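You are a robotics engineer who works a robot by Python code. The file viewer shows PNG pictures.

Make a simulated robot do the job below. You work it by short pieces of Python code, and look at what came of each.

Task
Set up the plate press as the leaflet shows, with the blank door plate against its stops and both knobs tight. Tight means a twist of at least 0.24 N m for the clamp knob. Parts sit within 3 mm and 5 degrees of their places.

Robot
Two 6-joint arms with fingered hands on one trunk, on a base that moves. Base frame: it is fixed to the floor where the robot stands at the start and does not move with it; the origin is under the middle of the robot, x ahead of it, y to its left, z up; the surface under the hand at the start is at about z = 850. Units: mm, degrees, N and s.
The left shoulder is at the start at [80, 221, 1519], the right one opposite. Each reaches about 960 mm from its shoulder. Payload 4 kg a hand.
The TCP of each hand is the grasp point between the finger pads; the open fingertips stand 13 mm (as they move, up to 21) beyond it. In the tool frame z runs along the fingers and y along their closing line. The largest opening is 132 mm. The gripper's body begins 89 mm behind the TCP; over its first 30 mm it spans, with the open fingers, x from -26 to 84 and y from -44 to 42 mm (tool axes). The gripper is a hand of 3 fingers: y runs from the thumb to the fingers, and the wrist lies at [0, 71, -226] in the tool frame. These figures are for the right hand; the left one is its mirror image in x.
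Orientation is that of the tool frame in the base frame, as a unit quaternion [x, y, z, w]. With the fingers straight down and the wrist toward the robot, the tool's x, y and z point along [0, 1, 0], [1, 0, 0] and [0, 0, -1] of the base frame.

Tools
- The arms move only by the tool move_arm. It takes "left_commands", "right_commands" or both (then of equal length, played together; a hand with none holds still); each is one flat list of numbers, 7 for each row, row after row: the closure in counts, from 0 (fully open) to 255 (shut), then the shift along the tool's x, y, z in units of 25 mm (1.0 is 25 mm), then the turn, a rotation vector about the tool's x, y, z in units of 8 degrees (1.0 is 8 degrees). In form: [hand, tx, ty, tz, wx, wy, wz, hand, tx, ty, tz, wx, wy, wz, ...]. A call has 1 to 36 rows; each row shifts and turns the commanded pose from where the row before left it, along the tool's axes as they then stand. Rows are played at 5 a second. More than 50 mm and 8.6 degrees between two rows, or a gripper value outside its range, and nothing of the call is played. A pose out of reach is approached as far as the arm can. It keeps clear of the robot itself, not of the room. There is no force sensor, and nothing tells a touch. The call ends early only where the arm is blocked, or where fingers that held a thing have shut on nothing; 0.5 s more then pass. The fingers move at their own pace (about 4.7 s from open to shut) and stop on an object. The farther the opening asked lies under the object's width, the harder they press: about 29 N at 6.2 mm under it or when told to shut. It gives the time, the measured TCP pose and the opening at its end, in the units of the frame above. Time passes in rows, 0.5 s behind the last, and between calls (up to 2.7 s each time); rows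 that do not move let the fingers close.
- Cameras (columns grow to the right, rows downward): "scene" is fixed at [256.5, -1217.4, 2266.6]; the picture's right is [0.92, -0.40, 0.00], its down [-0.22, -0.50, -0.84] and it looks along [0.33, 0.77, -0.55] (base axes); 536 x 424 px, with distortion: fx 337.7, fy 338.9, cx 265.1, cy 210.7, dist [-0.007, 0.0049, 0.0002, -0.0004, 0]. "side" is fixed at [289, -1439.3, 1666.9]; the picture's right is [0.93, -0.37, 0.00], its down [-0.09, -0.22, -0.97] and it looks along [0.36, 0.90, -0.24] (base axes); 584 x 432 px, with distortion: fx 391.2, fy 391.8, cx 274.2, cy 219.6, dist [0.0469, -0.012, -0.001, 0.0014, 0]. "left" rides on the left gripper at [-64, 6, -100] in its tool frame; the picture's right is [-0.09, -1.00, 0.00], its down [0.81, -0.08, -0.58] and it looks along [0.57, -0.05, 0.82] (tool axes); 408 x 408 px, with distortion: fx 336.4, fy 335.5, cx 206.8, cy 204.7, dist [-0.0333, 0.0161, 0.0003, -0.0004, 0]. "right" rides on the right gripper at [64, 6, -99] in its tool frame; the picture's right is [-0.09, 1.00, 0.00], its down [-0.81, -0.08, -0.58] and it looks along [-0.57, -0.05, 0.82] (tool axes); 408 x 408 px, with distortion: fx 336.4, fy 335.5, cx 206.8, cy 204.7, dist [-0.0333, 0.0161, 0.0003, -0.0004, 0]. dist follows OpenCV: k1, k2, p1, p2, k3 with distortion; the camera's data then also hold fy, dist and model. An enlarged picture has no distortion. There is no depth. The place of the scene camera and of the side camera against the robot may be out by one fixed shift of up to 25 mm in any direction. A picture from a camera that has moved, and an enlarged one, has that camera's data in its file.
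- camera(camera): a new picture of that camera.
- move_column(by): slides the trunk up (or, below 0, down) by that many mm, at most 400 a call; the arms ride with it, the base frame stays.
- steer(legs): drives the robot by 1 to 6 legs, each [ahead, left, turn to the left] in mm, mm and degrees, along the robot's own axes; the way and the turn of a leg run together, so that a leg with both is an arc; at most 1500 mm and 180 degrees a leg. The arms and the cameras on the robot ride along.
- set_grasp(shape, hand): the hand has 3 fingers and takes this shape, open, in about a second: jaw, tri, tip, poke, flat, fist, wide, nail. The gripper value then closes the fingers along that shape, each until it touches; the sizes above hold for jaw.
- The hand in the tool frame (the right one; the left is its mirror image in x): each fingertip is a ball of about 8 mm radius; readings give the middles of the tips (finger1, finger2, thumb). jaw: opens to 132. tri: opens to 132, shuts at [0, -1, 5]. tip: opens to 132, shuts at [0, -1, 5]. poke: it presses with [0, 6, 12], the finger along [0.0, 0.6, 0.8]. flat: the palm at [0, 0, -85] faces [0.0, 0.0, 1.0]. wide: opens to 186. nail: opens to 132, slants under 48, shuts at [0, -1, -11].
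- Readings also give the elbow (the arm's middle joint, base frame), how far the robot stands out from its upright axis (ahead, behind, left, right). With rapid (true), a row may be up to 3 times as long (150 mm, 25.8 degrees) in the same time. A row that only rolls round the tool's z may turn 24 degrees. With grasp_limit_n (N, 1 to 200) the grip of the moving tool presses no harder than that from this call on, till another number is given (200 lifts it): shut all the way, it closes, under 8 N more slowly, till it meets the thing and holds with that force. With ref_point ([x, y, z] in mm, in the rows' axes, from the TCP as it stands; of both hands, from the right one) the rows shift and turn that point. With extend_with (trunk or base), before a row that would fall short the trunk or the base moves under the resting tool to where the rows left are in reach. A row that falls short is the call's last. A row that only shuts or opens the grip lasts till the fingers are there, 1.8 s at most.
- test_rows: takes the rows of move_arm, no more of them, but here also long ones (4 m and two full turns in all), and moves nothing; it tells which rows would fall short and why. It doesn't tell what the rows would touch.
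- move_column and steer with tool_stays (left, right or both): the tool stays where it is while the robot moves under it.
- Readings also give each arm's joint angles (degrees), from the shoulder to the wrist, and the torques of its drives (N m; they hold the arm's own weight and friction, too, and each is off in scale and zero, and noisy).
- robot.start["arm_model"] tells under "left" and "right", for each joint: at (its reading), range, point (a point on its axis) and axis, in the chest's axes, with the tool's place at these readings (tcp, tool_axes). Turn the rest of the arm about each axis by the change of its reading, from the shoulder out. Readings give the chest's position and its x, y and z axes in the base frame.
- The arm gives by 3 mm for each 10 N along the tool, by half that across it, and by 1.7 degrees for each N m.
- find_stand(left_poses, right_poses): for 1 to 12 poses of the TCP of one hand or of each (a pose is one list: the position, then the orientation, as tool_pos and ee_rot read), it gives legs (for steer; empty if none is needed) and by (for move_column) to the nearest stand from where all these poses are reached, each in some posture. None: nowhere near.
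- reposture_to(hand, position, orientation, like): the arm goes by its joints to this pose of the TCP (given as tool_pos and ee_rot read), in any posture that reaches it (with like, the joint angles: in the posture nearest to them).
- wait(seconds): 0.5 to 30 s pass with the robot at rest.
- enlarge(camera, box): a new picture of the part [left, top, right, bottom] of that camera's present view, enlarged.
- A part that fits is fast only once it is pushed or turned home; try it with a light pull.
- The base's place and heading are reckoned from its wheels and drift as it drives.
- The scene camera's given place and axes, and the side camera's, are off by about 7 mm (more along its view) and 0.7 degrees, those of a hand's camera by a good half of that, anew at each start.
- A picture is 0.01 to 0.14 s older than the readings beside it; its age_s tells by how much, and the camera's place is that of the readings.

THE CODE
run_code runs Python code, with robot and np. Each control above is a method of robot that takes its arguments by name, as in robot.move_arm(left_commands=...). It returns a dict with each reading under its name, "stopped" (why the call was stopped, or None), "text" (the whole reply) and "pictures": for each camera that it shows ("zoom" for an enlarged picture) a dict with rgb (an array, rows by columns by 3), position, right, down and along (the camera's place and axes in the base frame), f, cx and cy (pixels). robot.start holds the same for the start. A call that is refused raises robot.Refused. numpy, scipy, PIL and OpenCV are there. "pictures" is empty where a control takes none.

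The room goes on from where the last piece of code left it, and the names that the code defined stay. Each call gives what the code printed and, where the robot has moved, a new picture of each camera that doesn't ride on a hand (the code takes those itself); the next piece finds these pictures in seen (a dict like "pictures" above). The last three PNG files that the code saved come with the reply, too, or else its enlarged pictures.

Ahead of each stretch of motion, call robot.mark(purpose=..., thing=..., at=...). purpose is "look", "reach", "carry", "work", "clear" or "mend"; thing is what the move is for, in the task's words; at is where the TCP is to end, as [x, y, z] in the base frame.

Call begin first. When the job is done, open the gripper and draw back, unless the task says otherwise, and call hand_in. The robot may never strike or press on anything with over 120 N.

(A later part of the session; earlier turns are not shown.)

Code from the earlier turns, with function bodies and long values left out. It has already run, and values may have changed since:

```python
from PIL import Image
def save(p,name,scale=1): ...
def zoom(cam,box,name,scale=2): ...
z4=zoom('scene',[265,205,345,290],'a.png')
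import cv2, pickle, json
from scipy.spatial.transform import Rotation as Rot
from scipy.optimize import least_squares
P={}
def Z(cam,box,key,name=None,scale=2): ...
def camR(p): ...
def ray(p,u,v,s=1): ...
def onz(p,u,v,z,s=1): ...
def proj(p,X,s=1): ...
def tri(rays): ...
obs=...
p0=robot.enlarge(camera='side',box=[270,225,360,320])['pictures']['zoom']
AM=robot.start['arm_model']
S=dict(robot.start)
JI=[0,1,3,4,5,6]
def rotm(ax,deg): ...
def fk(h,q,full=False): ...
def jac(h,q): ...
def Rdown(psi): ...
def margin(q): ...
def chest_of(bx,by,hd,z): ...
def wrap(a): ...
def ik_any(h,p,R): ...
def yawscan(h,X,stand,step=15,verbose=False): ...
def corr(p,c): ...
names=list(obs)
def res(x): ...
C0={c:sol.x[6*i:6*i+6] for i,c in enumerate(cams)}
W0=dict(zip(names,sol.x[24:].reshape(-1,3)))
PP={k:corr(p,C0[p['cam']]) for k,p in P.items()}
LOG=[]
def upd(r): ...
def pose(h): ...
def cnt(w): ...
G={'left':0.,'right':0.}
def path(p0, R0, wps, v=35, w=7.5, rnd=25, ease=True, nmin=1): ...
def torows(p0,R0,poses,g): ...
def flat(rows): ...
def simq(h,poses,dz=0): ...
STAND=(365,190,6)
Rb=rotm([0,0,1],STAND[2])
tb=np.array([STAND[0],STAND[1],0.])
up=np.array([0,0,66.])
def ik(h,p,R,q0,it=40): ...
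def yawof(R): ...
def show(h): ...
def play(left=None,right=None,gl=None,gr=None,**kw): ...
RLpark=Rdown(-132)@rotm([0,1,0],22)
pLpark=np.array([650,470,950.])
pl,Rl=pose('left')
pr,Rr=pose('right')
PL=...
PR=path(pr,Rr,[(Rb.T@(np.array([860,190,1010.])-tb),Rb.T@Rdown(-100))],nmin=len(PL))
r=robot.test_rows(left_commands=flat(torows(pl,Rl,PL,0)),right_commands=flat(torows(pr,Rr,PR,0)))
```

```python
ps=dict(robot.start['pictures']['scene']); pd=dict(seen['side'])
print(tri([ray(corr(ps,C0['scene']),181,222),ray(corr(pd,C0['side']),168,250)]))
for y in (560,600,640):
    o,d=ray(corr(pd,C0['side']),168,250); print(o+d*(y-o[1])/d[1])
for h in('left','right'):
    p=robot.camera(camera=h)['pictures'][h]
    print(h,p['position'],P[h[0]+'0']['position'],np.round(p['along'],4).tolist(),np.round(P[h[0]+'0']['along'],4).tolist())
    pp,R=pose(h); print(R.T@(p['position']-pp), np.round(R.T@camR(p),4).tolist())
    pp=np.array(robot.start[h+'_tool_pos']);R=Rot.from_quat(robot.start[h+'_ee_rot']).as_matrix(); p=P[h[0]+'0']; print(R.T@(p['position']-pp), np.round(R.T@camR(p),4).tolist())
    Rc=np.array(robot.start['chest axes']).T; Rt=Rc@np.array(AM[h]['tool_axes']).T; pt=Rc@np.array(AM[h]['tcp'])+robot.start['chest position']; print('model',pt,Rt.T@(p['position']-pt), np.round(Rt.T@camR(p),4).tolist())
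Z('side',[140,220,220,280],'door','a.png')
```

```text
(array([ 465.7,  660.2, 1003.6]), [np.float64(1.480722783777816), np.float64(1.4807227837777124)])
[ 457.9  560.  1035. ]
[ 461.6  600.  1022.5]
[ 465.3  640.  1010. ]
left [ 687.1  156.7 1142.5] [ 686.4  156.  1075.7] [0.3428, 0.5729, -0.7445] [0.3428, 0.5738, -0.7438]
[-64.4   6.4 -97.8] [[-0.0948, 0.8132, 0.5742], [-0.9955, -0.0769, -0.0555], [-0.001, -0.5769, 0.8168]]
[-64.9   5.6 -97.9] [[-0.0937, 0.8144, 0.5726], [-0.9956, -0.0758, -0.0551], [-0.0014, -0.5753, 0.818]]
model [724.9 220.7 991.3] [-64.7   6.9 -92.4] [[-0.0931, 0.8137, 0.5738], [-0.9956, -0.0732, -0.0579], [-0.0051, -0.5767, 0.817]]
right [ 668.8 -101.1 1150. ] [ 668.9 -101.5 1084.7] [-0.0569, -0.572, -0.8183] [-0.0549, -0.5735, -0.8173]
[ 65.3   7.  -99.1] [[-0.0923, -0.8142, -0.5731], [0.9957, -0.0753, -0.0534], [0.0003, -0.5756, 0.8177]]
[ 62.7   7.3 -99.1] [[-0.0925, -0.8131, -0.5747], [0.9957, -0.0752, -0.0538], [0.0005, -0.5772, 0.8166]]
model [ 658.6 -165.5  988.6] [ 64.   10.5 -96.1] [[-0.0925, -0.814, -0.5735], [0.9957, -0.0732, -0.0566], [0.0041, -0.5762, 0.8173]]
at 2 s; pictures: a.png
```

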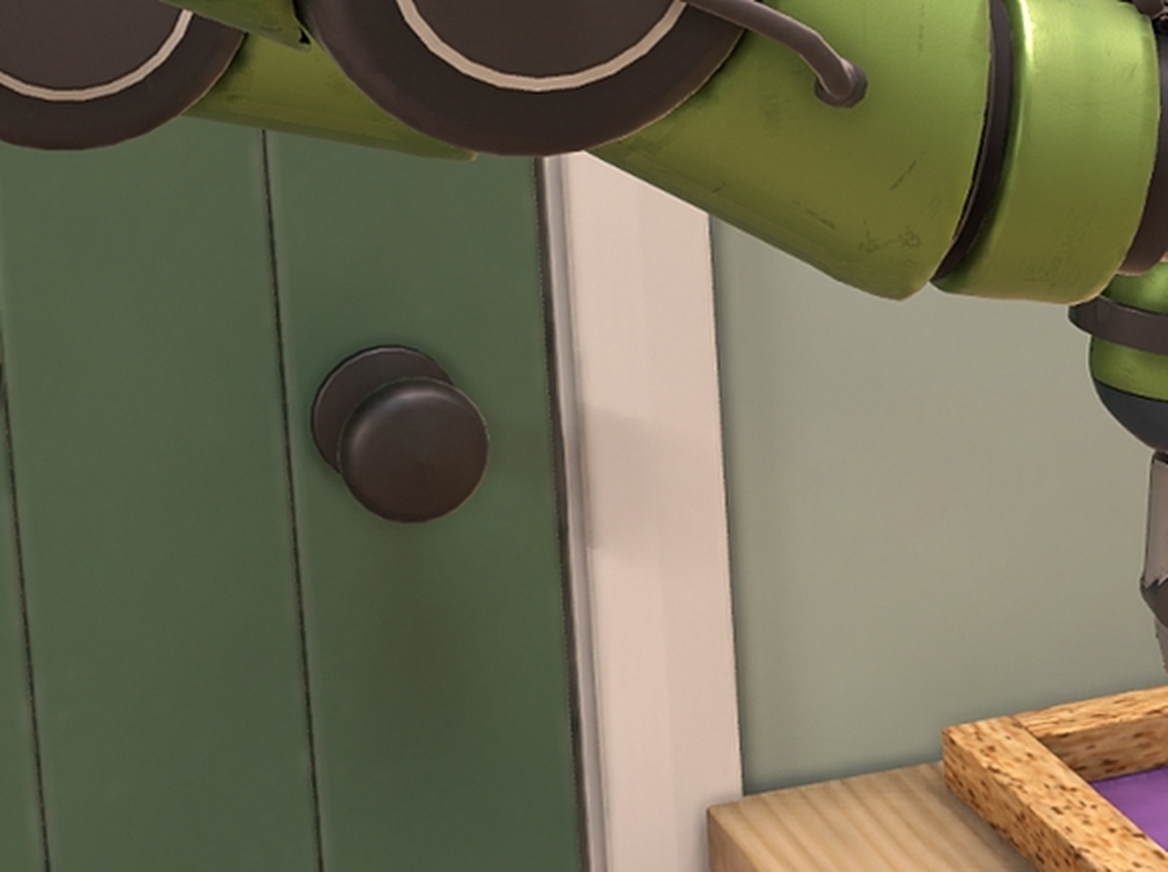

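```python
STAND=(360,215,6)
Rb=rotm([0,0,1],STAND[2]); tb=np.array([STAND[0],STAND[1],0.])
RLpark=Rdown(-138)@rotm([0,1,0],20); pLpark=np.array([665,480,950.])
PL=path(pl,Rl,[([560,230,1030],Rl@Rot.from_rotvec(0.45*Rot.from_matrix(Rl.T@Rb.T@RLpark).as_rotvec()).as_matrix()),(Rb.T@(pLpark-tb),Rb.T@RLpark)],rnd=100)
pe=Rb.T@(np.array([870,190,1000.])-tb)
PR=path(pr,Rr,[(pr*0.7+pe*0.3,rotm([0,1,0],-14)@Rdown(-30)),(pe,Rb.T@Rdown(-100))],nmin=len(PL))
print(simq('right',PR)[:,[2,4,7]].T)
r=robot.test_rows(left_commands=flat(torows(pl,Rl,PL,0)),right_commands=flat(torows(pr,Rr,PR,0))); print(r['text'])
```

```text
[[  19.7   35.    46.1   54.6   61.7   67.9   72.3   74.    75.7   77.5   79.2   80.9   82.6   84.4   86.    87.7   89.3   90.9   92.4   93.5   93.8]
 [-114.4 -119.6 -121.3 -121.2 -120.  -117.9 -115.6 -114.  -112.2 -110.1 -107.8 -105.2 -102.5  -99.6  -96.6  -93.4  -90.2  -86.8  -83.5  -81.   -80.1]
 [   0.6   -4.6   -6.3   -6.2   -5.    -2.9   -0.6    1.     2.8    4.9    7.2    9.8   12.5   15.4   18.4   21.6   24.8   28.2   31.5   34.    34.9]]
right hand would fall short: row 2, 3, 4, 5, 6, 7, 8, 9, 10, 11, 12, 13, 14, 15, 16, 17, 18, 19 (row 2: joint 5 at its end (1 is at the shoulder); short by 9.0 mm and 5.0 degrees; another posture of the arm reaches the last pose; with extend_with the robot looks for a place from which the rows are in reach)
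left fingertips at the last pose, as now bent (base frame): [[264.0, 195.0, 942.0], [278.0, 177.0, 951.0], [391.0, 274.0, 948.0]]
right fingertips at the last pose, as now bent (base frame): [[493.0, -152.0, 997.0], [470.0, -146.0, 997.0], [522.0, -6.0, 998.0]]
at 2 s; pictures: scene, side
```

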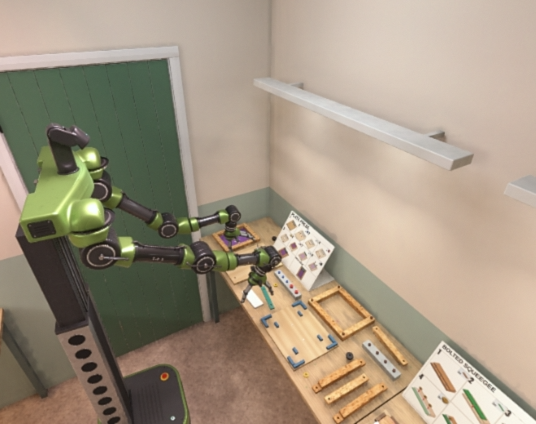

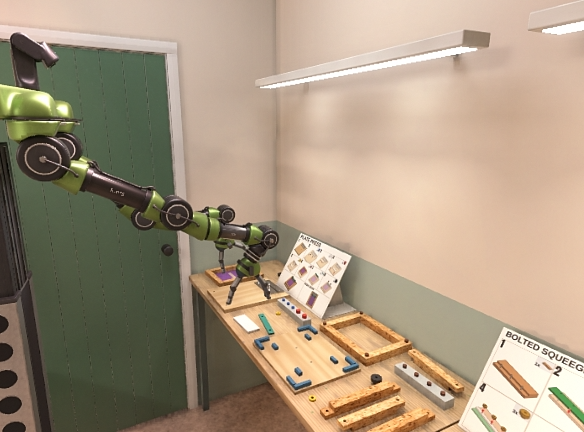

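```python
def fkw(h,q):
    c=np.array(S['chest position']);Rc=np.array(S['chest axes']).T
    p,R=fk(h,q); return c+Rc@p,Rot.from_matrix(Rc@R).as_matrix()
def jwps(h,pe,Re,n=8,q0=None):
    c=np.array(S['chest position']);Rc=np.array(S['chest axes']).T
    qa=np.array(S[h+'_joint angles'])[JI]; p0,R0=pose(h)
    qb=ik_any(h,Rc.T@(pe-c),Rc.T@Re); pa,Ra=fkw(h,qa); out=[]
    dr=Rot.from_matrix(Ra.T@R0).as_rotvec()
    for f in np.linspace(0,1,n+1)[1:-1]:
        p,R=fkw(h,qa+f*(qb-qa)); out.append((p+(1-f)*(p0-pa),R@Rot.from_rotvec((1-f)*dr).as_matrix()))
    return out+[(pe,Re)]
PR=path(pr,Rr,jwps('right',pe,Rb.T@Rdown(-100)),nmin=len(PL))
print(np.array([p for p,R in PR])[::3])
r=robot.test_rows(left_commands=flat(torows(pl,Rl,PL,0)),right_commands=flat(torows(pr,Rr,PR,0))); print(r['text'])
def snap(h,key,name=None):
    p=robot.camera(camera=h)['pictures'][h]; p['cam']=h; p['tp']=pose(h); p['t']=S['time']; P[key]=p
    if name: save(p,name,2)
    return p
if 'fall short' not in r['text']:
    play(left=PL,right=PR,gr=cnt(50))
    d=rotm([0,0,1],-3)@tb
    r=upd(robot.steer(legs=[[float(d[0]),float(d[1]),6]])); print(r['text'])
    snap('left','l1','a.png');snap('right','r1','b.png')
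```

```text
[[ 662.2 -166.  1048.1]
 [ 668.6 -162.  1020.4]
 [ 661.9 -156.3  999.1]
 [ 641.  -147.4  985.7]
 [ 608.3 -133.5  979.7]
 [ 567.  -113.5  982. ]
 [ 520.5  -87.5  994.3]]
every row is in reach
left fingertips at the last pose, as now bent (base frame): [[264.0, 195.0, 942.0], [278.0, 177.0, 951.0], [391.0, 274.0, 948.0]]
right fingertips at the last pose, as now bent (base frame): [[493.0, -152.0, 997.0], [470.0, -145.0, 997.0], [522.0, -6.0, 998.0]]
left t 7.7 p [329.7 231.7 950.9] yaw -144.0 lean [11.68, -16.08] w 131.8 tips [[-11.5, 73.8, 4.7], [11.9, 74.3, 4.8], [0.2, -75.0, 3.7]] 
   q [12.3, -34.8, 0.0, 115.7, -1.6, -36.9, -148.0] tq [-0.46, -0.75, -0.31, 7.93, 0.18, 1.04, 0.06] chest [1.5, -0.6, 1584.1]
right t 7.7 p [ 501.1  -77.4 1001.9] yaw -106.1 lean [0.19, -0.26] w 49.9 tips [[12.2, 33.1, 4.8], [-11.9, 32.5, 5.5], [-0.2, -34.2, 3.6]] 
   q [-10.7, 3.8, 0.0, 95.1, 35.3, -80.2, 116.3] tq [3.24, 14.45, 0.56, 8.06, 0.61, 0.2, 0.23] chest [1.5, -0.6, 1584.1]
time: 10.8
left_tool_pos: [666.7, 475.6, 950.6]
left_ee_rot: [0.898, -0.404, 0.16, 0.072]
left_gripper_width: 131.8
left_shape: jaw
left_fingertips: [[-11.5, 73.8, 4.7], [11.9, 74.3, 4.8], [0.2, -75.0, 3.7]]
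left_joint angles: [12.2, -34.7, 0.0, 115.7, -1.7, -36.9, -147.8]
left_joint torques: [-0.97, -0.54, -0.67, 8.05, 0.18, 0.8, 0.07]
left_elbow: [243.9, 385.8, 1256.0]
right_tool_pos: [867.5, 185.2, 1001.0]
right_ee_rot: [0.996, -0.091, 0.002, 0.002]
right_gripper_width: 49.9
right_shape: tri
right_fingertips: [[12.2, 33.1, 4.8], [-11.9, 32.5, 5.5], [-0.2, -34.2, 3.6]]
right_joint angles: [-10.7, 3.8, 0.0, 95.1, 35.3, -80.2, 116.3]
right_joint torques: [2.87, 15.88, 1.29, 8.73, 0.71, 0.13, 0.31]
right_elbow: [522.2, 17.6, 1213.1]
trunk travel left (down, up): [-837.0, 3.0]
robot x, y, heading: [362.3, 211.1, 5.5]
stands out: [588.0, 290.0, 335.0, 303.0]
chest position: [362.8, 214.7, 1585.5]
chest axes: [[0.9952, 0.0975, -0.002], [-0.0975, 0.9952, -0.0008], [0.0019, 0.001, 1.0]]
at 11 s; pictures: scene, side, a.png, b.png
```

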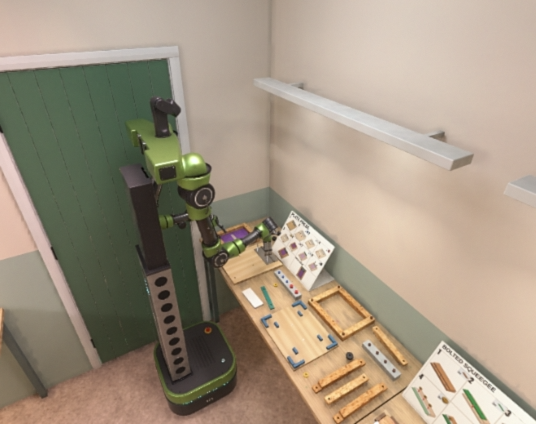

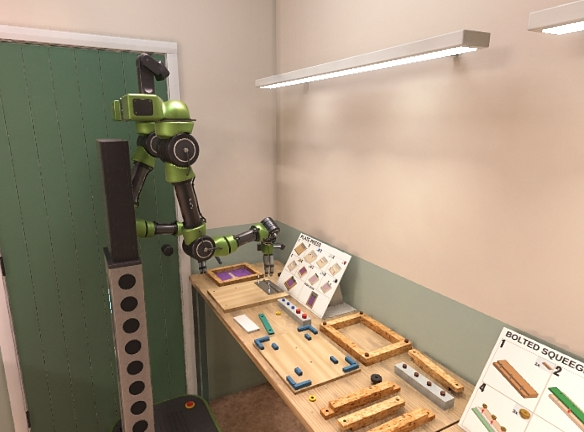

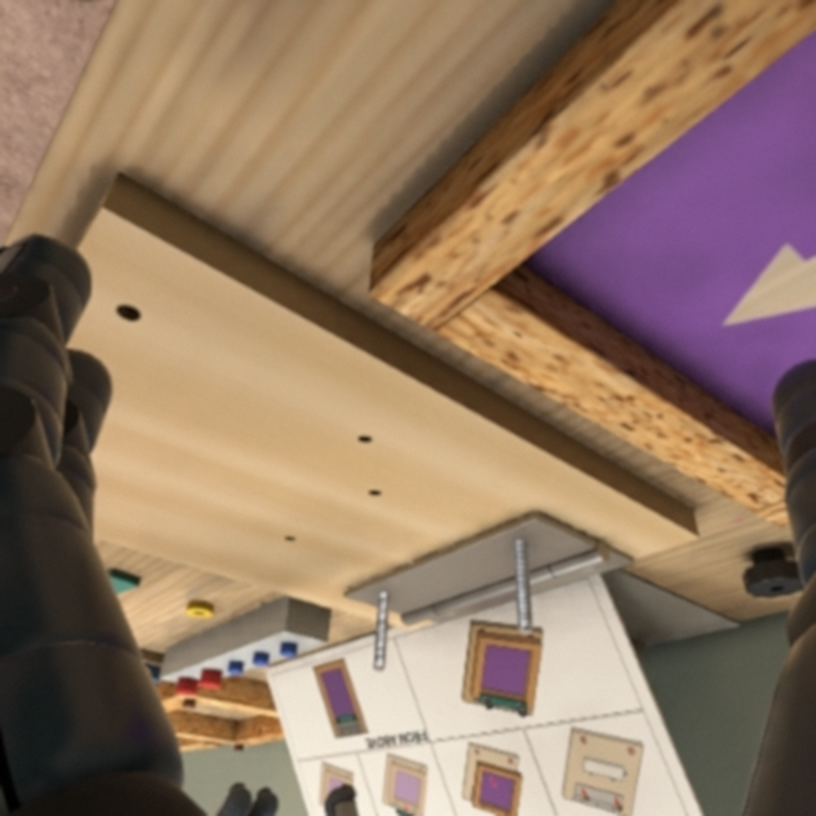

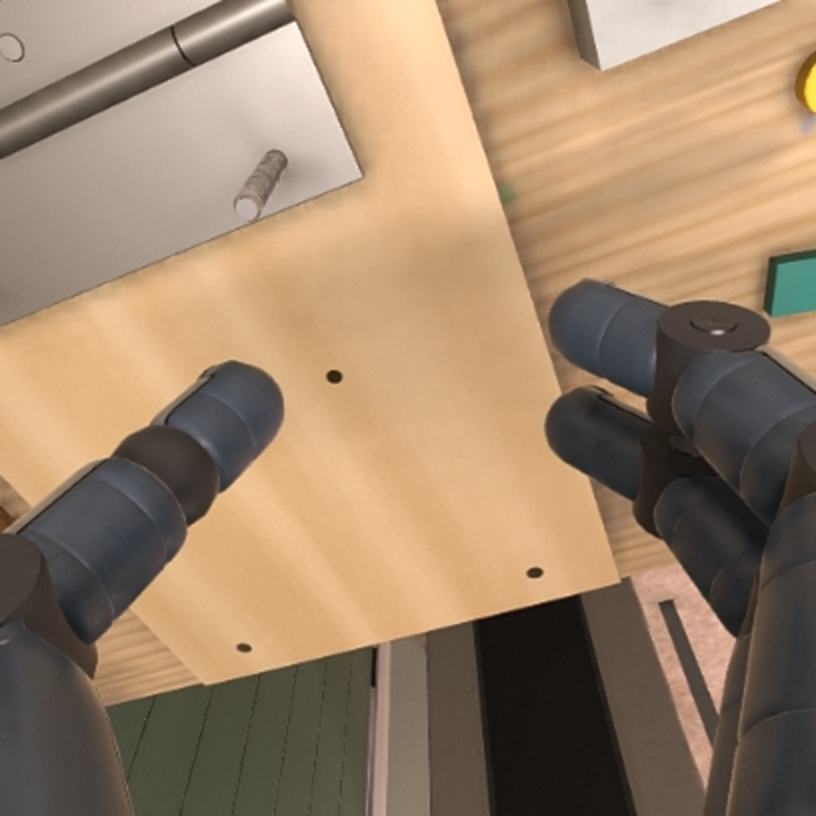

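```python
from scipy import ndimage as ndi
VIEWS={}; OBS=[]; EPOCH=1
CAL={k:v.copy() for k,v in C0.items()}; CAL['left']=np.zeros(6); CAL['right']=np.zeros(6)
W={k:v.copy() for k,v in W0.items()}
for k in('b1','b2','b3'): W[k+'c']=W[k]-[0,0,4.3]
for k in('r1','r2'): W[k+'c']=W[k]-[0,0,6.5]
for k in('sp1','sp2'): W[k+'c']=W[k]-[0,0,4]
VC={}
def vid(cam): return cam if cam in('scene','side') else '%s@%.1f'%(cam,S['time'])
def cur(cam):
    v=vid(cam)
    if v not in VIEWS:
        p=robot.camera(camera=cam)['pictures'][cam]; p['cam']=cam; p['epoch']=EPOCH; p['vid']=v
        if cam in('left','right'): p['tp']=pose(cam); p['q']=S[cam+'_joint angles']; p['tips']=S[cam+'_fingertips']; p['chest']=(S['chest position'],S['chest axes'])
        VIEWS[v]=p
    return VIEWS[v]
def cal(p):
    q=corr(p,CAL[p['cam']])
    if p.get('vid') in VC: q=corr(q,VC[p['vid']])
    return q
def zat(cam,X=None,uv=None,half=None):
    v=cur(cam); H,Wd=v['rgb'].shape[:2]
    if uv is None:
        if (np.array(X)-v['position'])@v['along']<10: return None
        uv=proj(cal(v),X)[0]
    if not(2<uv[0]<Wd-2 and 2<uv[1]<H-2): return None
    hx=half or Wd/12; hy=hx*H/Wd
    x0=int(np.clip(uv[0]-hx,0,Wd-2*hx)); y0=int(np.clip(uv[1]-hy,0,H-2*hy))
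    p=robot.enlarge(camera=cam,box=[x0,y0,int(x0+2*hx),int(y0+2*hy)])['pictures']['zoom']; p['cam']=cam; p['vid']=v['vid']
    return p
def score(rgb,kind):
    f=cv2.GaussianBlur(rgb.astype(np.float32),(0,0),0.8); r,g,b=f[...,0],f[...,1],f[...,2]; s=r+g+b+10
    if kind=='dark':
        y=f.mean(2); bg=cv2.medianBlur(y.astype(np.uint8),201).astype(float); return (1-y/np.maximum(bg,1))-0.38
    if kind=='blue': return (b-r)/s-0.12
    if kind=='red': return (r-g)/s-0.27
    if kind=='yellow': return (g-b)/s-0.235
def blob(p,kind,uv,maxd=120):
    m=ndi.binary_fill_holes(score(p['rgb'],kind)>0); lab,n=ndi.label(m); best=None
    for i in range(1,n+1):
        yy,xx=np.nonzero(lab==i)
        if len(xx)<8 or xx.min()==0 or yy.min()==0 or xx.max()==m.shape[1]-1 or yy.max()==m.shape[0]-1: continue
        c=np.array([xx.mean(),yy.mean()]); d=np.linalg.norm(c-uv)
        if d<maxd and(best is None or d<best[0]): best=(d,c,lab==i)
    return best
KIND={'hRL':'dark','hRR':'dark','hB1':'dark','hB2':'dark','hB3':'dark','b1c':'blue','b2c':'blue','b3c':'blue','r1c':'red','r2c':'red','sp1c':'yellow','sp2c':'yellow','barh1':'dark','barh2':'dark','fhL':'dark','fhR':'dark'}
def addobs(p,name,u,v,s=1,sig=None):
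    u=(u+.5)/s-.5;v=(v+.5)/s-.5
    OBS[:]=[o for o in OBS if not(o[0]==p['vid'] and o[1]==name)]
    d=camR(p).T@ray(p,u,v)[1]
    OBS.append((p['vid'],name,d[0]/d[2],d[1]/d[2],sig or (0.0002 if p['cam'] in('scene','side') else 0.0006)))
def drop(cam,*ns): OBS[:]=[o for o in OBS if not(o[0]==vid(cam) and o[1] in ns)]
TILES=[]
def det(cam,ns,maxd=120):
    for n in ns:
        p=zat(cam,W[n])
        if p is None: continue
        uv=proj(cal(p),W[n])[0]; b=blob(p,KIND[n],uv,maxd if cam in('left','right') else 14); im=p['rgb'].copy(); c=uv; hw=60
        if b is not None:
            addobs(p,n,*b[1]); c=b[1]; hw=max(12,int(np.sqrt(b[2].sum())*1.1))
        sc=75/hw; M=np.float32([[sc,0,75-sc*c[0]],[0,sc,75-sc*c[1]]]); t=cv2.warpAffine(im,M,(150,150),flags=cv2.INTER_CUBIC)
        if b is not None:
            mm=cv2.warpAffine(b[2].astype(np.float32),M,(150,150))>0.5
            cv2.drawContours(t,cv2.findContours(mm.astype(np.uint8),0,1)[0],-1,(0,255,0),1)
        cv2.drawMarker(t,tuple(int(x) for x in(uv-c)*sc+75),(255,0,255),0,8)
        cv2.putText(t,cam[:2]+' '+n,(2,12),0,0.45,(255,255,255),1); TILES.append(t)
def montage(name='a.png',nc=8):
    if not TILES: return
    while len(TILES)%nc and len(TILES)>nc: TILES.append(np.zeros_like(TILES[0]))
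    Image.fromarray(np.vstack([np.hstack(TILES[i:i+nc]) for i in range(0,len(TILES),nc)])).save(name); TILES.clear()
for c in('scene','side'): det(c,KIND)
det('left',['hRL','hB1','hB2','hB3','b1c','b2c','b3c','sp1c']); det('right',['hRL','hRR','hB3'])
montage()
zf=zat('right',uv=(215,195),half=120); save(zf,'b.png',3)
print(proj(zf,pose('right')[0]+np.array(S['right_fingertips'])@pose('right')[1].T,3))
zs=zat('scene',[800,300,870],half=50); save(zs,'c.png',2)
```

```text
[[1055.8  387.5]
 [1023.3  670.9]
 [ 122.   625.4]]
at 11 s; pictures: a.png, b.png, c.png
```

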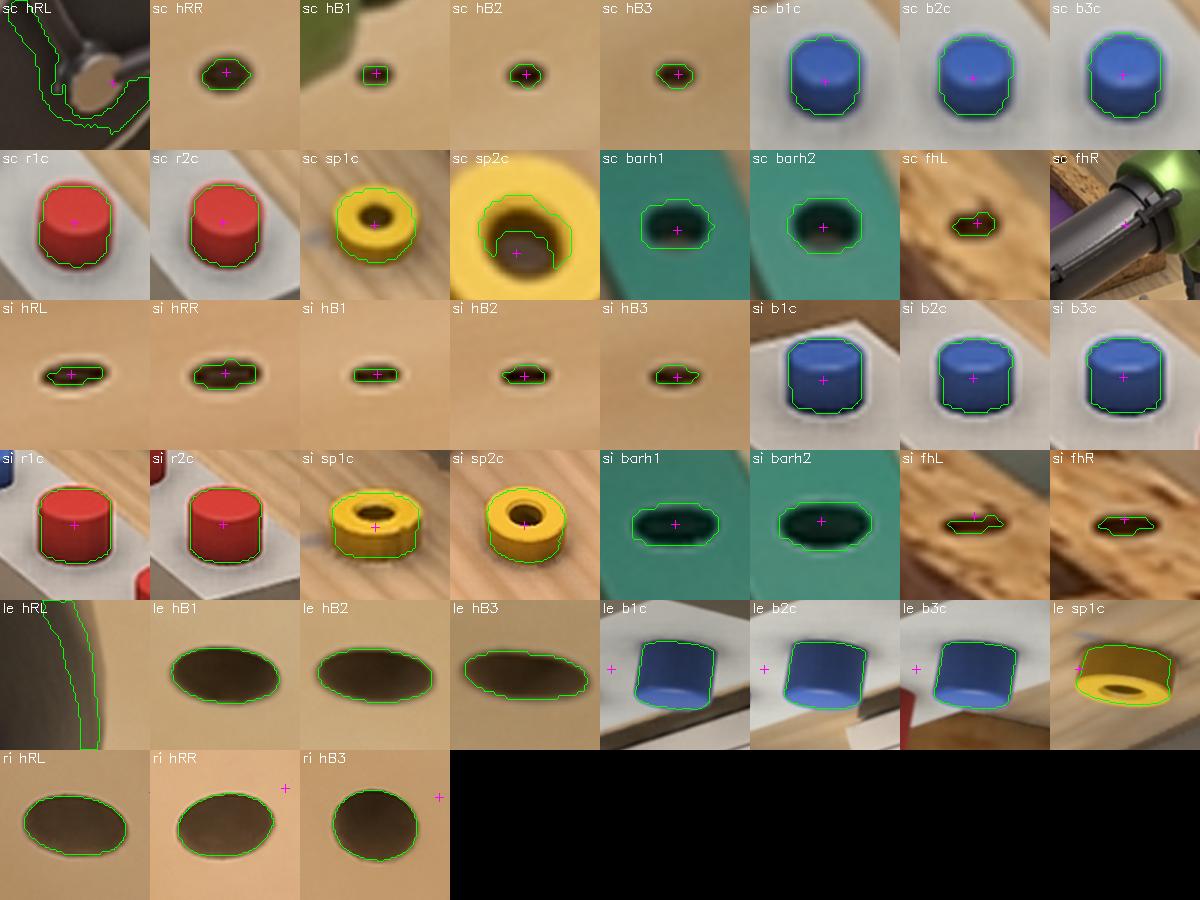

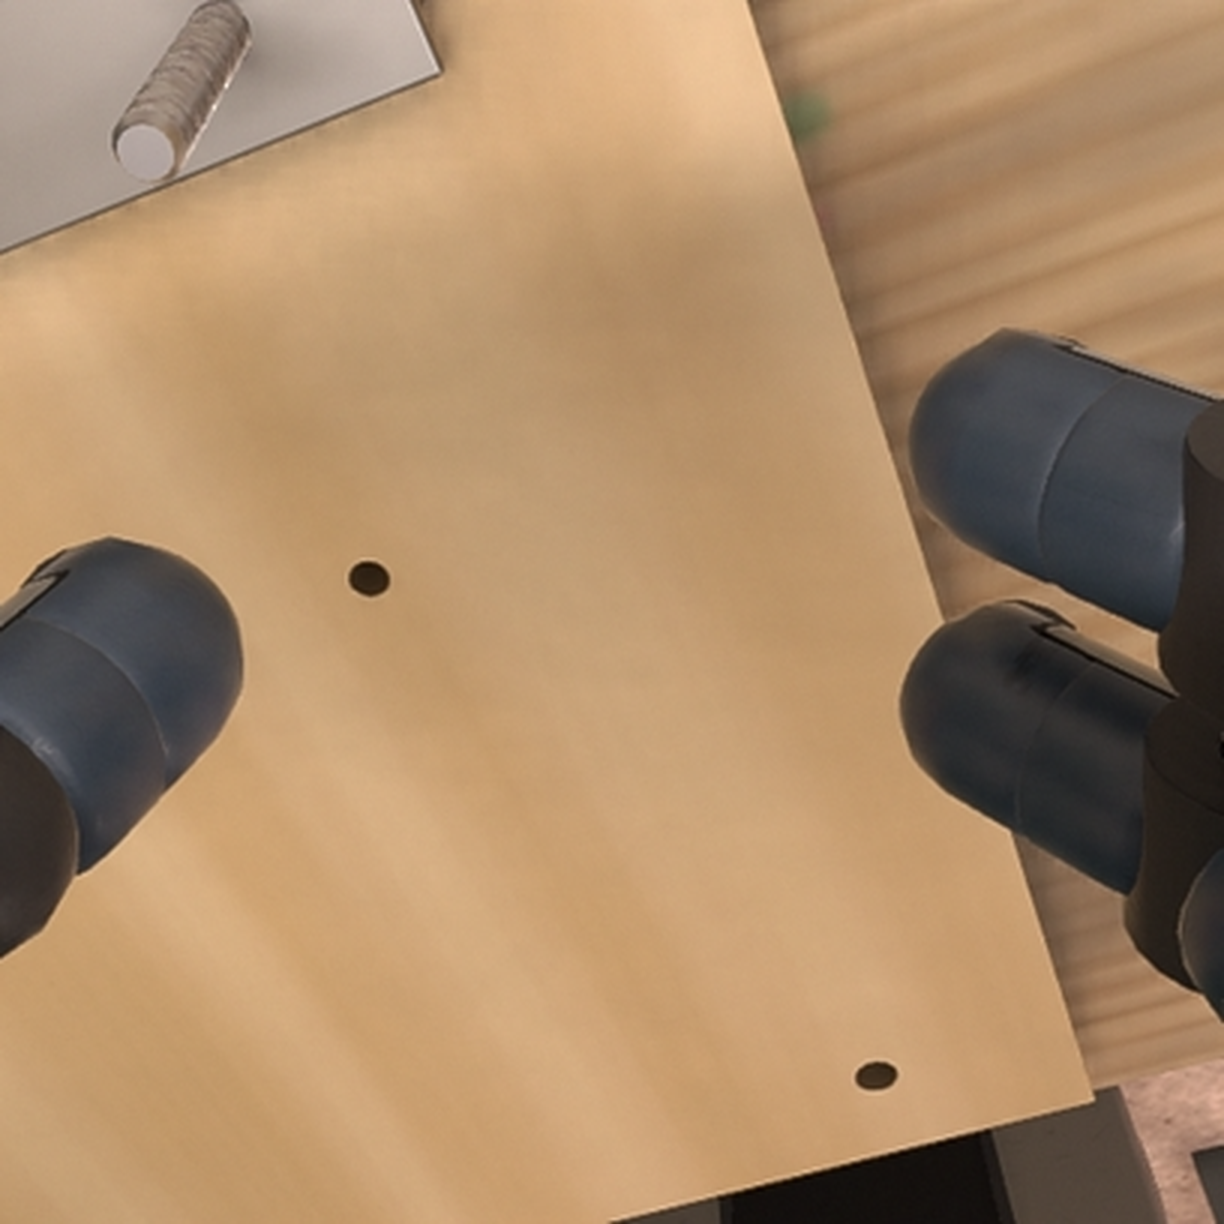

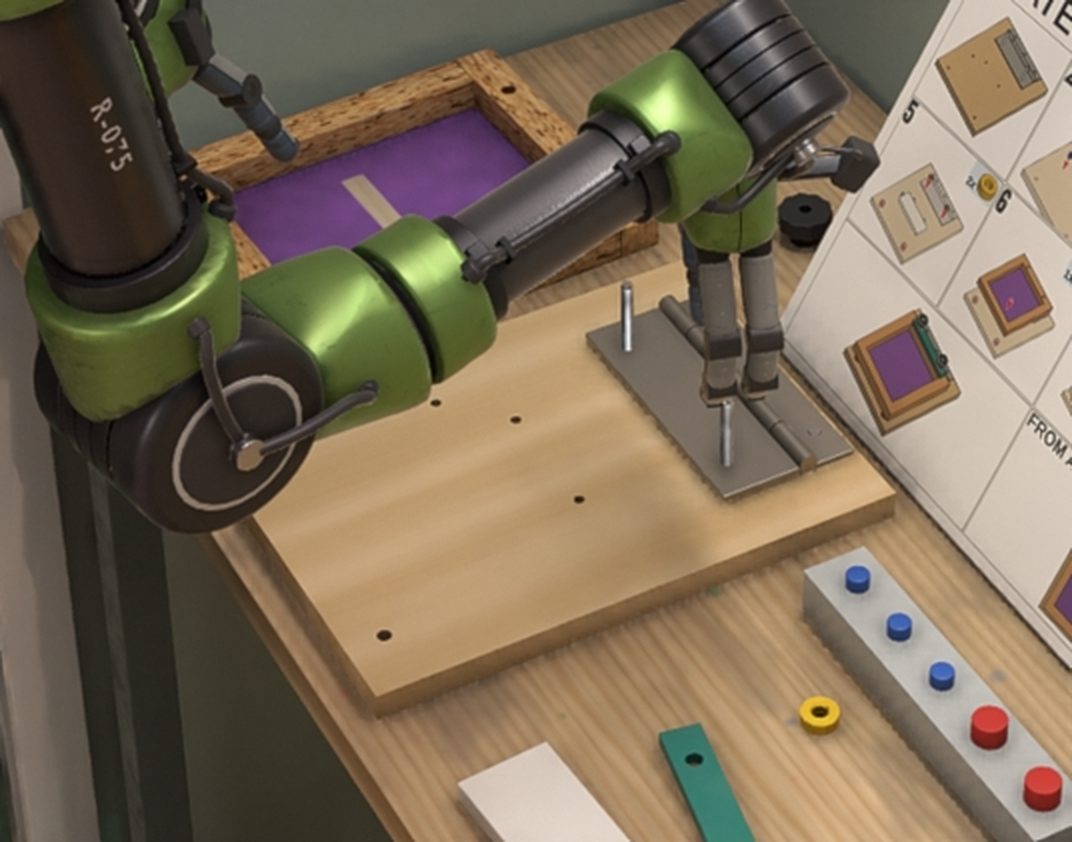

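```python
drop('scene','hRL','sp2c','fhR'); drop('left','hRL')
# bring in the hand-picked points
for k,p in P.items():
    if p['cam'] in('scene','side'): p['vid']=p['cam']
for k,v in(('l0','left@0.0'),('r0','right@0.0')):
    P[k]['vid']=v;P[k]['epoch']=0;VIEWS[v]=P[k]
P['l0a']['vid']=P['l0b']['vid']='left@0.0'; P['l1']['vid']=vid('left');P['r1']['vid']=vid('right')
have={(o[0],o[1]) for o in OBS}
for n,oo in obs.items():
    if n in('b1','b2','b3','r1','r2','frFL','frBL','frFR','pl1'): continue
    for a,u,v in oo:
        if (n,a) in(('g2','r0'),('stR_top','sc1')) or (P[a]['vid'],n) in have: continue
        addobs(P[a],n,u,v,2,sig=0.6/P[a]['f'])
addobs(zf,'stR_top',145,152,3,0.001);addobs(zf,'hgR',439,72,3,0.001);addobs(zf,'cFR',1094,1100,3,0.001); addobs(P['r1'],'cFL',206,685,2,0.002)
addobs(P['l1'],'hRL',128,313,2,0.002);addobs(P['l1'],'cFL',105,207,2,0.002);addobs(P['l1'],'cBL',696,536,2,0.002)
addobs(zs,'stL_top',627,285,2,0.0004);addobs(zs,'hgR',728,495,2,0.0004)
PLANES={'table':['spot','gspot','pink','g2'],'board':['hRL','hB1','hB2','hB3','hRR','cFL','cFR','cBL','cBR'],'frame':['fhR','fhL','frBR'],'blue':['b1c','b2c','b3c'],'red':['r1c','r2c'],'sp':['sp1','sp2'],'spc':['sp1c','sp2c'],'k':['k1','k2'],'bar':['barh1','barh2'],'st':['stL_top','stR_top'],'sb':['stL_bot','stR_bot','hgR'],'pl':['pl2','pl3']}
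EP={0:np.zeros(3)}; TOOLOBS=[]
def BA(verbose=True,sp=0.5,sr=0.08):
    cams=['scene','side','left','right']; vs=sorted({o[0] for o in OBS}); hv=[v for v in vs if '@' in v]; ns=sorted({o[1] for o in OBS})
    eps=sorted({VIEWS[v]['epoch'] for v in hv}-{EPOCH})
    vi=np.array([vs.index(o[0]) for o in OBS]); ni=np.array([ns.index(o[1]) for o in OBS]); xy=np.array([o[2:4] for o in OBS]); sg=np.array([o[4] for o in OBS])
    Rv=np.array([camR(VIEWS[v]) for v in vs]); pv=np.array([VIEWS[v]['position'] for v in vs]); ci=np.array([cams.index(VIEWS[v]['cam']) for v in vs])
    hi=np.array([vs.index(v) for v in hv]); ei=np.array([eps.index(VIEWS[v]['epoch'])+1 if('@' in v and VIEWS[v]['epoch'] in eps) else 0 for v in vs])
    pls=[[ns.index(k) for k in ks if k in ns] for ks in PLANES.values()]
    a=24;b=a+6*len(hv);c=b+3*len(eps); ctr=np.array([800,200,0.])
    def f(x):
        C=x[:a].reshape(4,6);V=np.zeros((len(vs),6));V[hi]=x[a:b].reshape(-1,6);E=np.vstack([np.zeros(3),x[b:c].reshape(-1,3)]);X=x[c:].reshape(-1,3)
        p=pv+np.einsum('nij,nj->ni',Rv,C[ci,:3]);R=Rv@Rot.from_rotvec(np.radians(C[ci,3:])).as_matrix()
        p=p+np.einsum('nij,nj->ni',R,V[:,:3]);R=R@Rot.from_rotvec(np.radians(V[:,3:])).as_matrix()
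        Re=Rot.from_rotvec(np.radians(E[ei,2:3])*[0,0,1]).as_matrix(); p=np.einsum('nij,nj->ni',Re,p-ctr)+ctr+E[ei]*[1,1,0]; R=Re@R
        d=np.einsum('nji,nj->ni',R[vi],X[ni]-p[vi]); r=(d[:,:2]/d[:,2:]-xy)/sg[:,None]
        r=r/(1+(r/3)**2)**0.25
        out=[r.ravel(),(C[:2]/[20,20,20,1,1,1]).ravel(),(C[2:]/[2.5,2.5,3.5,.3,.3,.3]).ravel(),(V[hi]/[sp,sp,sp,sr,sr,sr]).ravel(),(E[1:]/[15,15,1]).ravel()]
        out+=[(X[k,2]-X[k,2].mean())/0.1 for k in pls if len(k)>1]; out.append([(X[pls[0],2].mean()-850)/5])
        for cam,Xc,uv,s in TOOLOBS:
            cc=C[cams.index(cam)]; dd=Rot.from_rotvec(np.radians(cc[3:])).as_matrix().T@(Xc-cc[:3]); out.append((dd[:2]/dd[2]-uv)/s)
        return np.concatenate(out)
    x0=np.concatenate([CAL[k] for k in cams]+[VC.get(v,np.zeros(6)) for v in hv]+[EP.get(e,np.zeros(3)) for e in eps]+[W[n] for n in ns])
    s=least_squares(f,x0,method='lm'); x=s.x
    for i,k in enumerate(cams): CAL[k]=x[6*i:6*i+6].copy()
    for i,v in enumerate(hv): VC[v]=x[a+6*i:a+6*i+6].copy()
    for i,e in enumerate(eps): EP[e]=x[b+3*i:b+3*i+3].copy()
    for i,n in enumerate(ns): W[n]=x[c+3*i:c+3*i+3].copy()
    r=s.fun[:2*len(OBS)].reshape(-1,2)
    if verbose:
        print('rms %.2f'%np.sqrt((r**2).mean()),'bad',[(o[0],o[1],np.round(e,1).tolist()) for o,e in zip(OBS,r) if np.abs(e).max()>2.5])
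        print({k:np.round(v,2).tolist() for k,v in CAL.items()},EP)
        print({v:np.round(VC[v],2).tolist() for v in sorted(hv,key=lambda v:float(v.split('@')[1]))[-3:]})
def pw(*ns): print('; '.join('%s %s'%(n,W[n]) for n in ns))
BA(); pw('hRL','hRR','hB1','hB2','hB3','b1c','b2c','b3c','r1c','r2c','sp1c','spot','stL_top','stR_top')
```

```text
rms 0.45 bad []
{'scene': [-10.46, 7.35, -6.37, 0.24, 0.19, 0.21], 'side': [-15.73, 6.15, 6.16, 0.24, -0.3, 0.49], 'left': [-4.11, -2.14, -7.12, 0.23, -0.07, -0.11], 'right': [-1.31, -2.99, 0.95, 0.16, 0.14, -0.24]} {0: array([ 1.8,  6.2, -0.1])}
{'right@0.0': [-0.08, -0.03, -0.09, -0.0, 0.01, -0.02], 'left@10.8': [0.03, -0.13, 0.08, 0.02, 0.02, -0.01], 'right@10.8': [0.03, -0.09, 0.11, 0.01, 0.0, 0.0]}
hRL [644.5 348.4 864.1]; hRR [662.  179.6 864. ]; hB1 [755.2 351.7 864. ]; hB2 [793.1 318.7 864. ]; hB3 [801.3 239.1 864. ]; b1c [911.1 100.  880.1]; b2c [915.4  57.3 880. ]; b3c [919.8  14.5 880. ]; r1c [924.2 -31.9 882.7]; r2c [929.2 -81.5 882.7]; sp1c [860.5  41.  849.9]; spot [ 652.9 -117.6  846.3]; stL_top [876.6 346.4 918. ]; stR_top [889.1 228.3 918. ]
at 11 s; pictures: none, as the robot has not moved
```

```python
def go(h,wps,g=None,v=35,w=7.5,rnd=25,nmin=1,ease=True,**kw):
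    ps=path(*pose(h),wps,v=v,w=w,rnd=rnd,nmin=nmin,ease=ease)
    return play(**{h:ps,'g'+h[0]:g},**kw)
RP=Rdown(-110)
robot.mark(purpose='reach',thing='blue stop pin',at=[912,103,889])
go('right',[([912,103,925],RP)],g=cnt(28),v=25)
det('right',['b1c','b2c','b3c','sp1c','hB3','hRR','barh1','barh2','hRL']); montage()
save(cur('right'),'b.png',2)
save(zat('left',[912,103,900]),'c.png',2)
```

```text
right t 12.7 p [911.4 102.2 926.4] yaw -110.0 lean [0.11, -0.02] w 28.0 tips [[11.6, 22.3, 4.5], [-12.1, 22.0, 4.7], [0.2, -23.1, 3.8]] 
   q [1.0, 7.6, 0.0, 77.8, 38.2, -70.6, 106.3] tq [2.9, 16.09, -0.2, 9.04, 0.6, 0.35, 0.24] chest [362.9, 212.9, 1584.6]
at 13 s; pictures: scene, side, a.png, b.png, c.png
```

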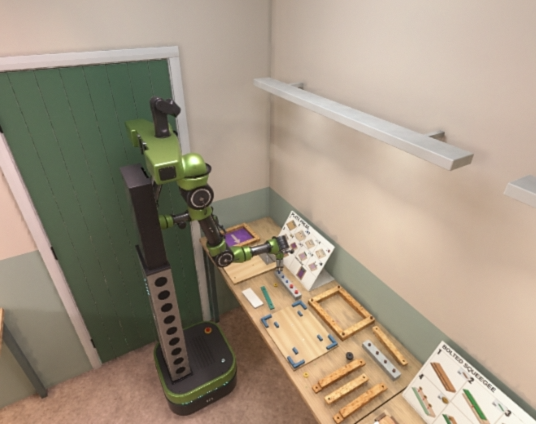

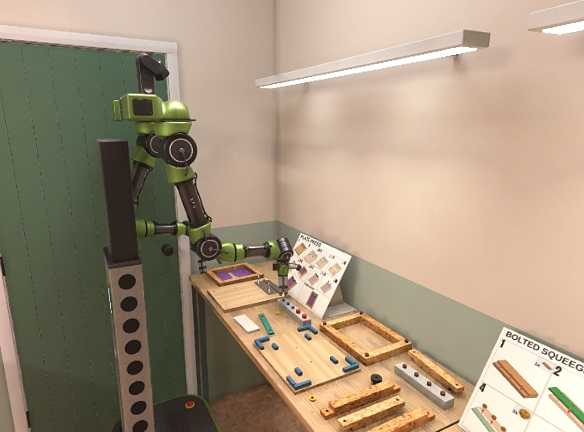

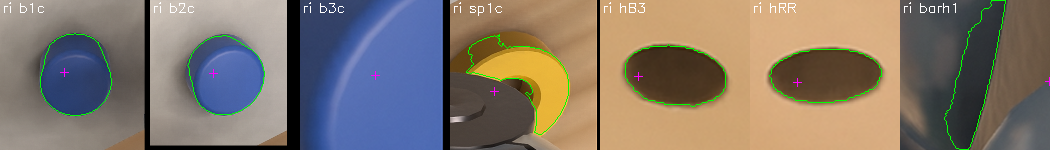

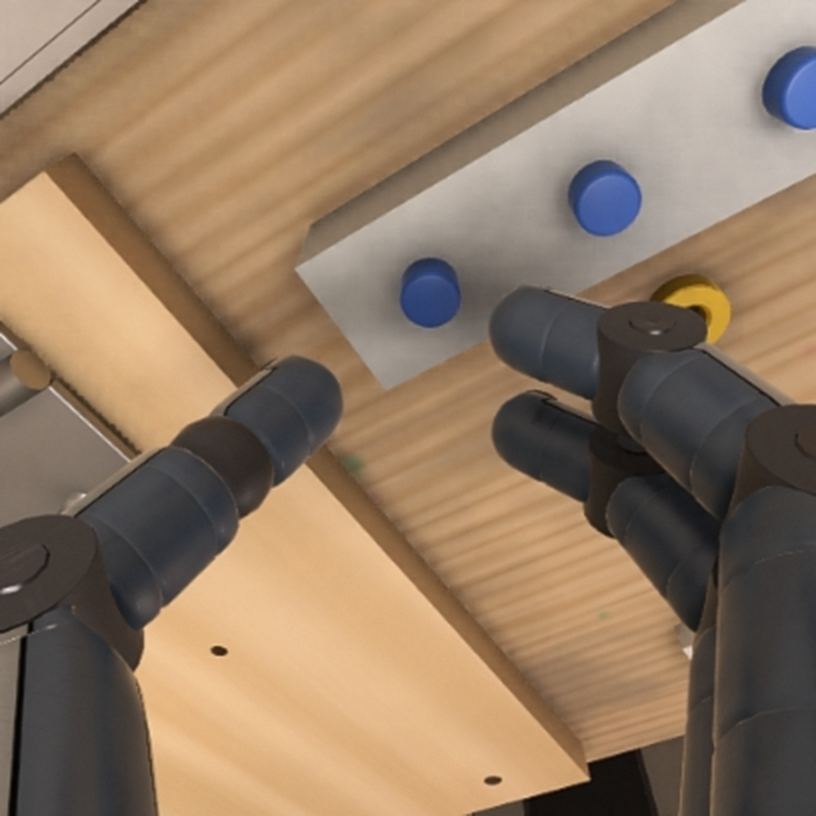

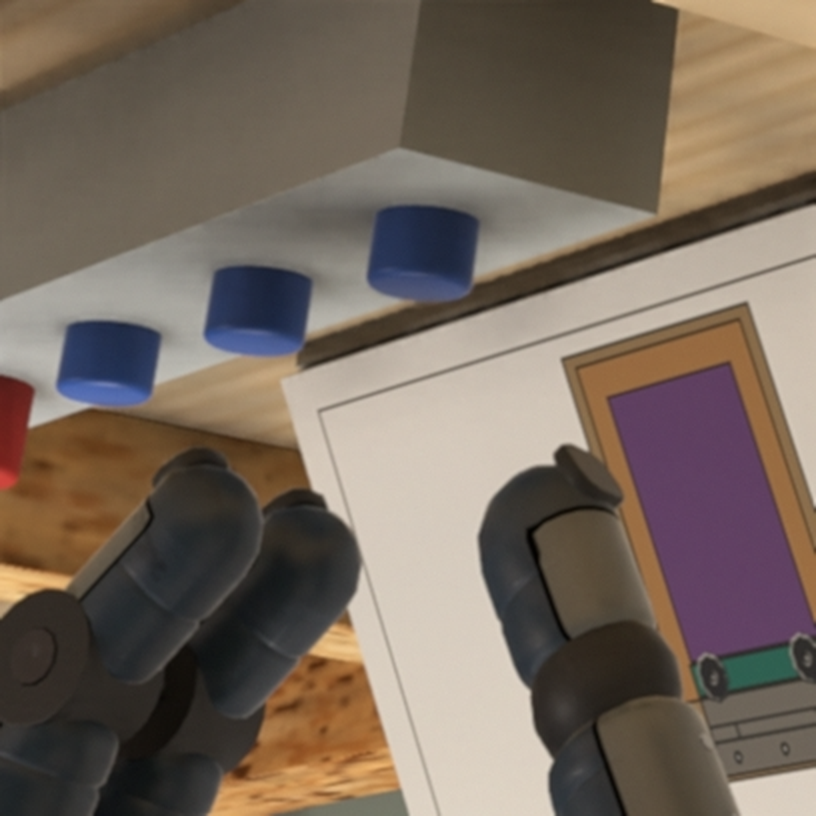

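```python
def edgepts(p,c,r,a0,a1,n=25,band=0.25):
    f=cv2.GaussianBlur(p['rgb'].astype(np.float32),(0,0),0.8); out=[]
    for a in np.radians(np.linspace(a0,a1,n)):
        t=np.arange(r*(1-band),r*(1+band),0.2); xs=c[0]+t*np.cos(a); ys=c[1]+t*np.sin(a)
        pr=np.stack([ndi.map_coordinates(f[...,k],[ys,xs],order=1,mode='nearest') for k in range(3)],1)
        g=np.linalg.norm(ndi.gaussian_filter1d(pr,4,axis=0,order=1),axis=1); i=g.argmax(); out.append((xs[i],ys[i]))
    return np.array(out)
def ball(p,c,r,a0,a1,s=1,rho=None):
    e=edgepts(p,np.array(c)/s,r/s,a0,a1); D=np.c_[(e-[p['cx'],p['cy']])/p['f'],np.ones(len(e))]; D/=np.linalg.norm(D,axis=1)[:,None]
    def f(x):
        d=np.r_[x[:2],1];d/=np.linalg.norm(d); return (np.arccos(D@d)-(rho or x[2]))*p['f']
    so=least_squares(f,np.r_[(np.array(c)/s-[p['cx'],p['cy']])/p['f'],r/s/p['f']],loss='soft_l1',f_scale=0.5)
    return so.x[:2]*p['f']+[p['cx'],p['cy']],so.x[2],np.abs(so.fun).mean(),e
drop('right','sp1c','barh1','b1c')
zl=zat('left',[912,103,900]); zr=zat('right',uv=(215,195),half=85)
def toz(p,u,v): 
    o,d=ray(VIEWS[p['vid']],u,v,2); return proj(p,o+100*d)[0]
tp,tR=pose('right'); tips=np.array(S['right_fingertips']); im=cv2.resize(zr['rgb'],None,fx=2,fy=2); iml=cv2.resize(zl['rgb'],None,fx=2,fy=2)
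BR=[ball(zr,toz(zr,530,324),50,105,235),ball(zr,toz(zr,528,430),45,115,235),ball(zr,toz(zr,300,398),52,-65,50)]
BL=[ball(zl,(304,562),57,-55,45,2,rho=8.1/568),ball(zl,(203,520),59,-130,15,2),ball(zl,(543,530),63,165,270,2,rho=8.7/535)]
for i in range(3):
    X=tp+tR@tips[i]
    for p,B,m in((zr,BR,im),(zl,BL,iml)):
        print(p['cam'],i,B[i][0],proj(cal(p),X)[0],'r %.2f'%(np.sin(B[i][1])*np.linalg.norm(X-cal(p)['position'])),round(B[i][2],2))
        for e in B[i][3]: cv2.circle(m,tuple(int(x) for x in e*2+.5),1,(0,255,0),-1)
Image.fromarray(np.hstack([im,iml])).save('a.png')
save(zat('side',[912,103,900],half=25),'b.png',2)
```

```text
right 0 [324.6 131.9] [330.5 127.8] r 7.26 0.43
left 0 [147.7 284.7] [141.5 310.4] r 8.29 0.36
right 1 [323.8 254.1] [326.2 260.2] r 7.45 0.23
left 1 [ 89.4 270.8] [ 89.9 290. ] r 10.17 1.35
right 2 [ 43.8 219.5] [ 29.1 220.3] r 8.46 0.25
left 2 [274.7 269.8] [269.6 295.5] r 8.62 0.16
at 13 s; pictures: a.png, b.png
```

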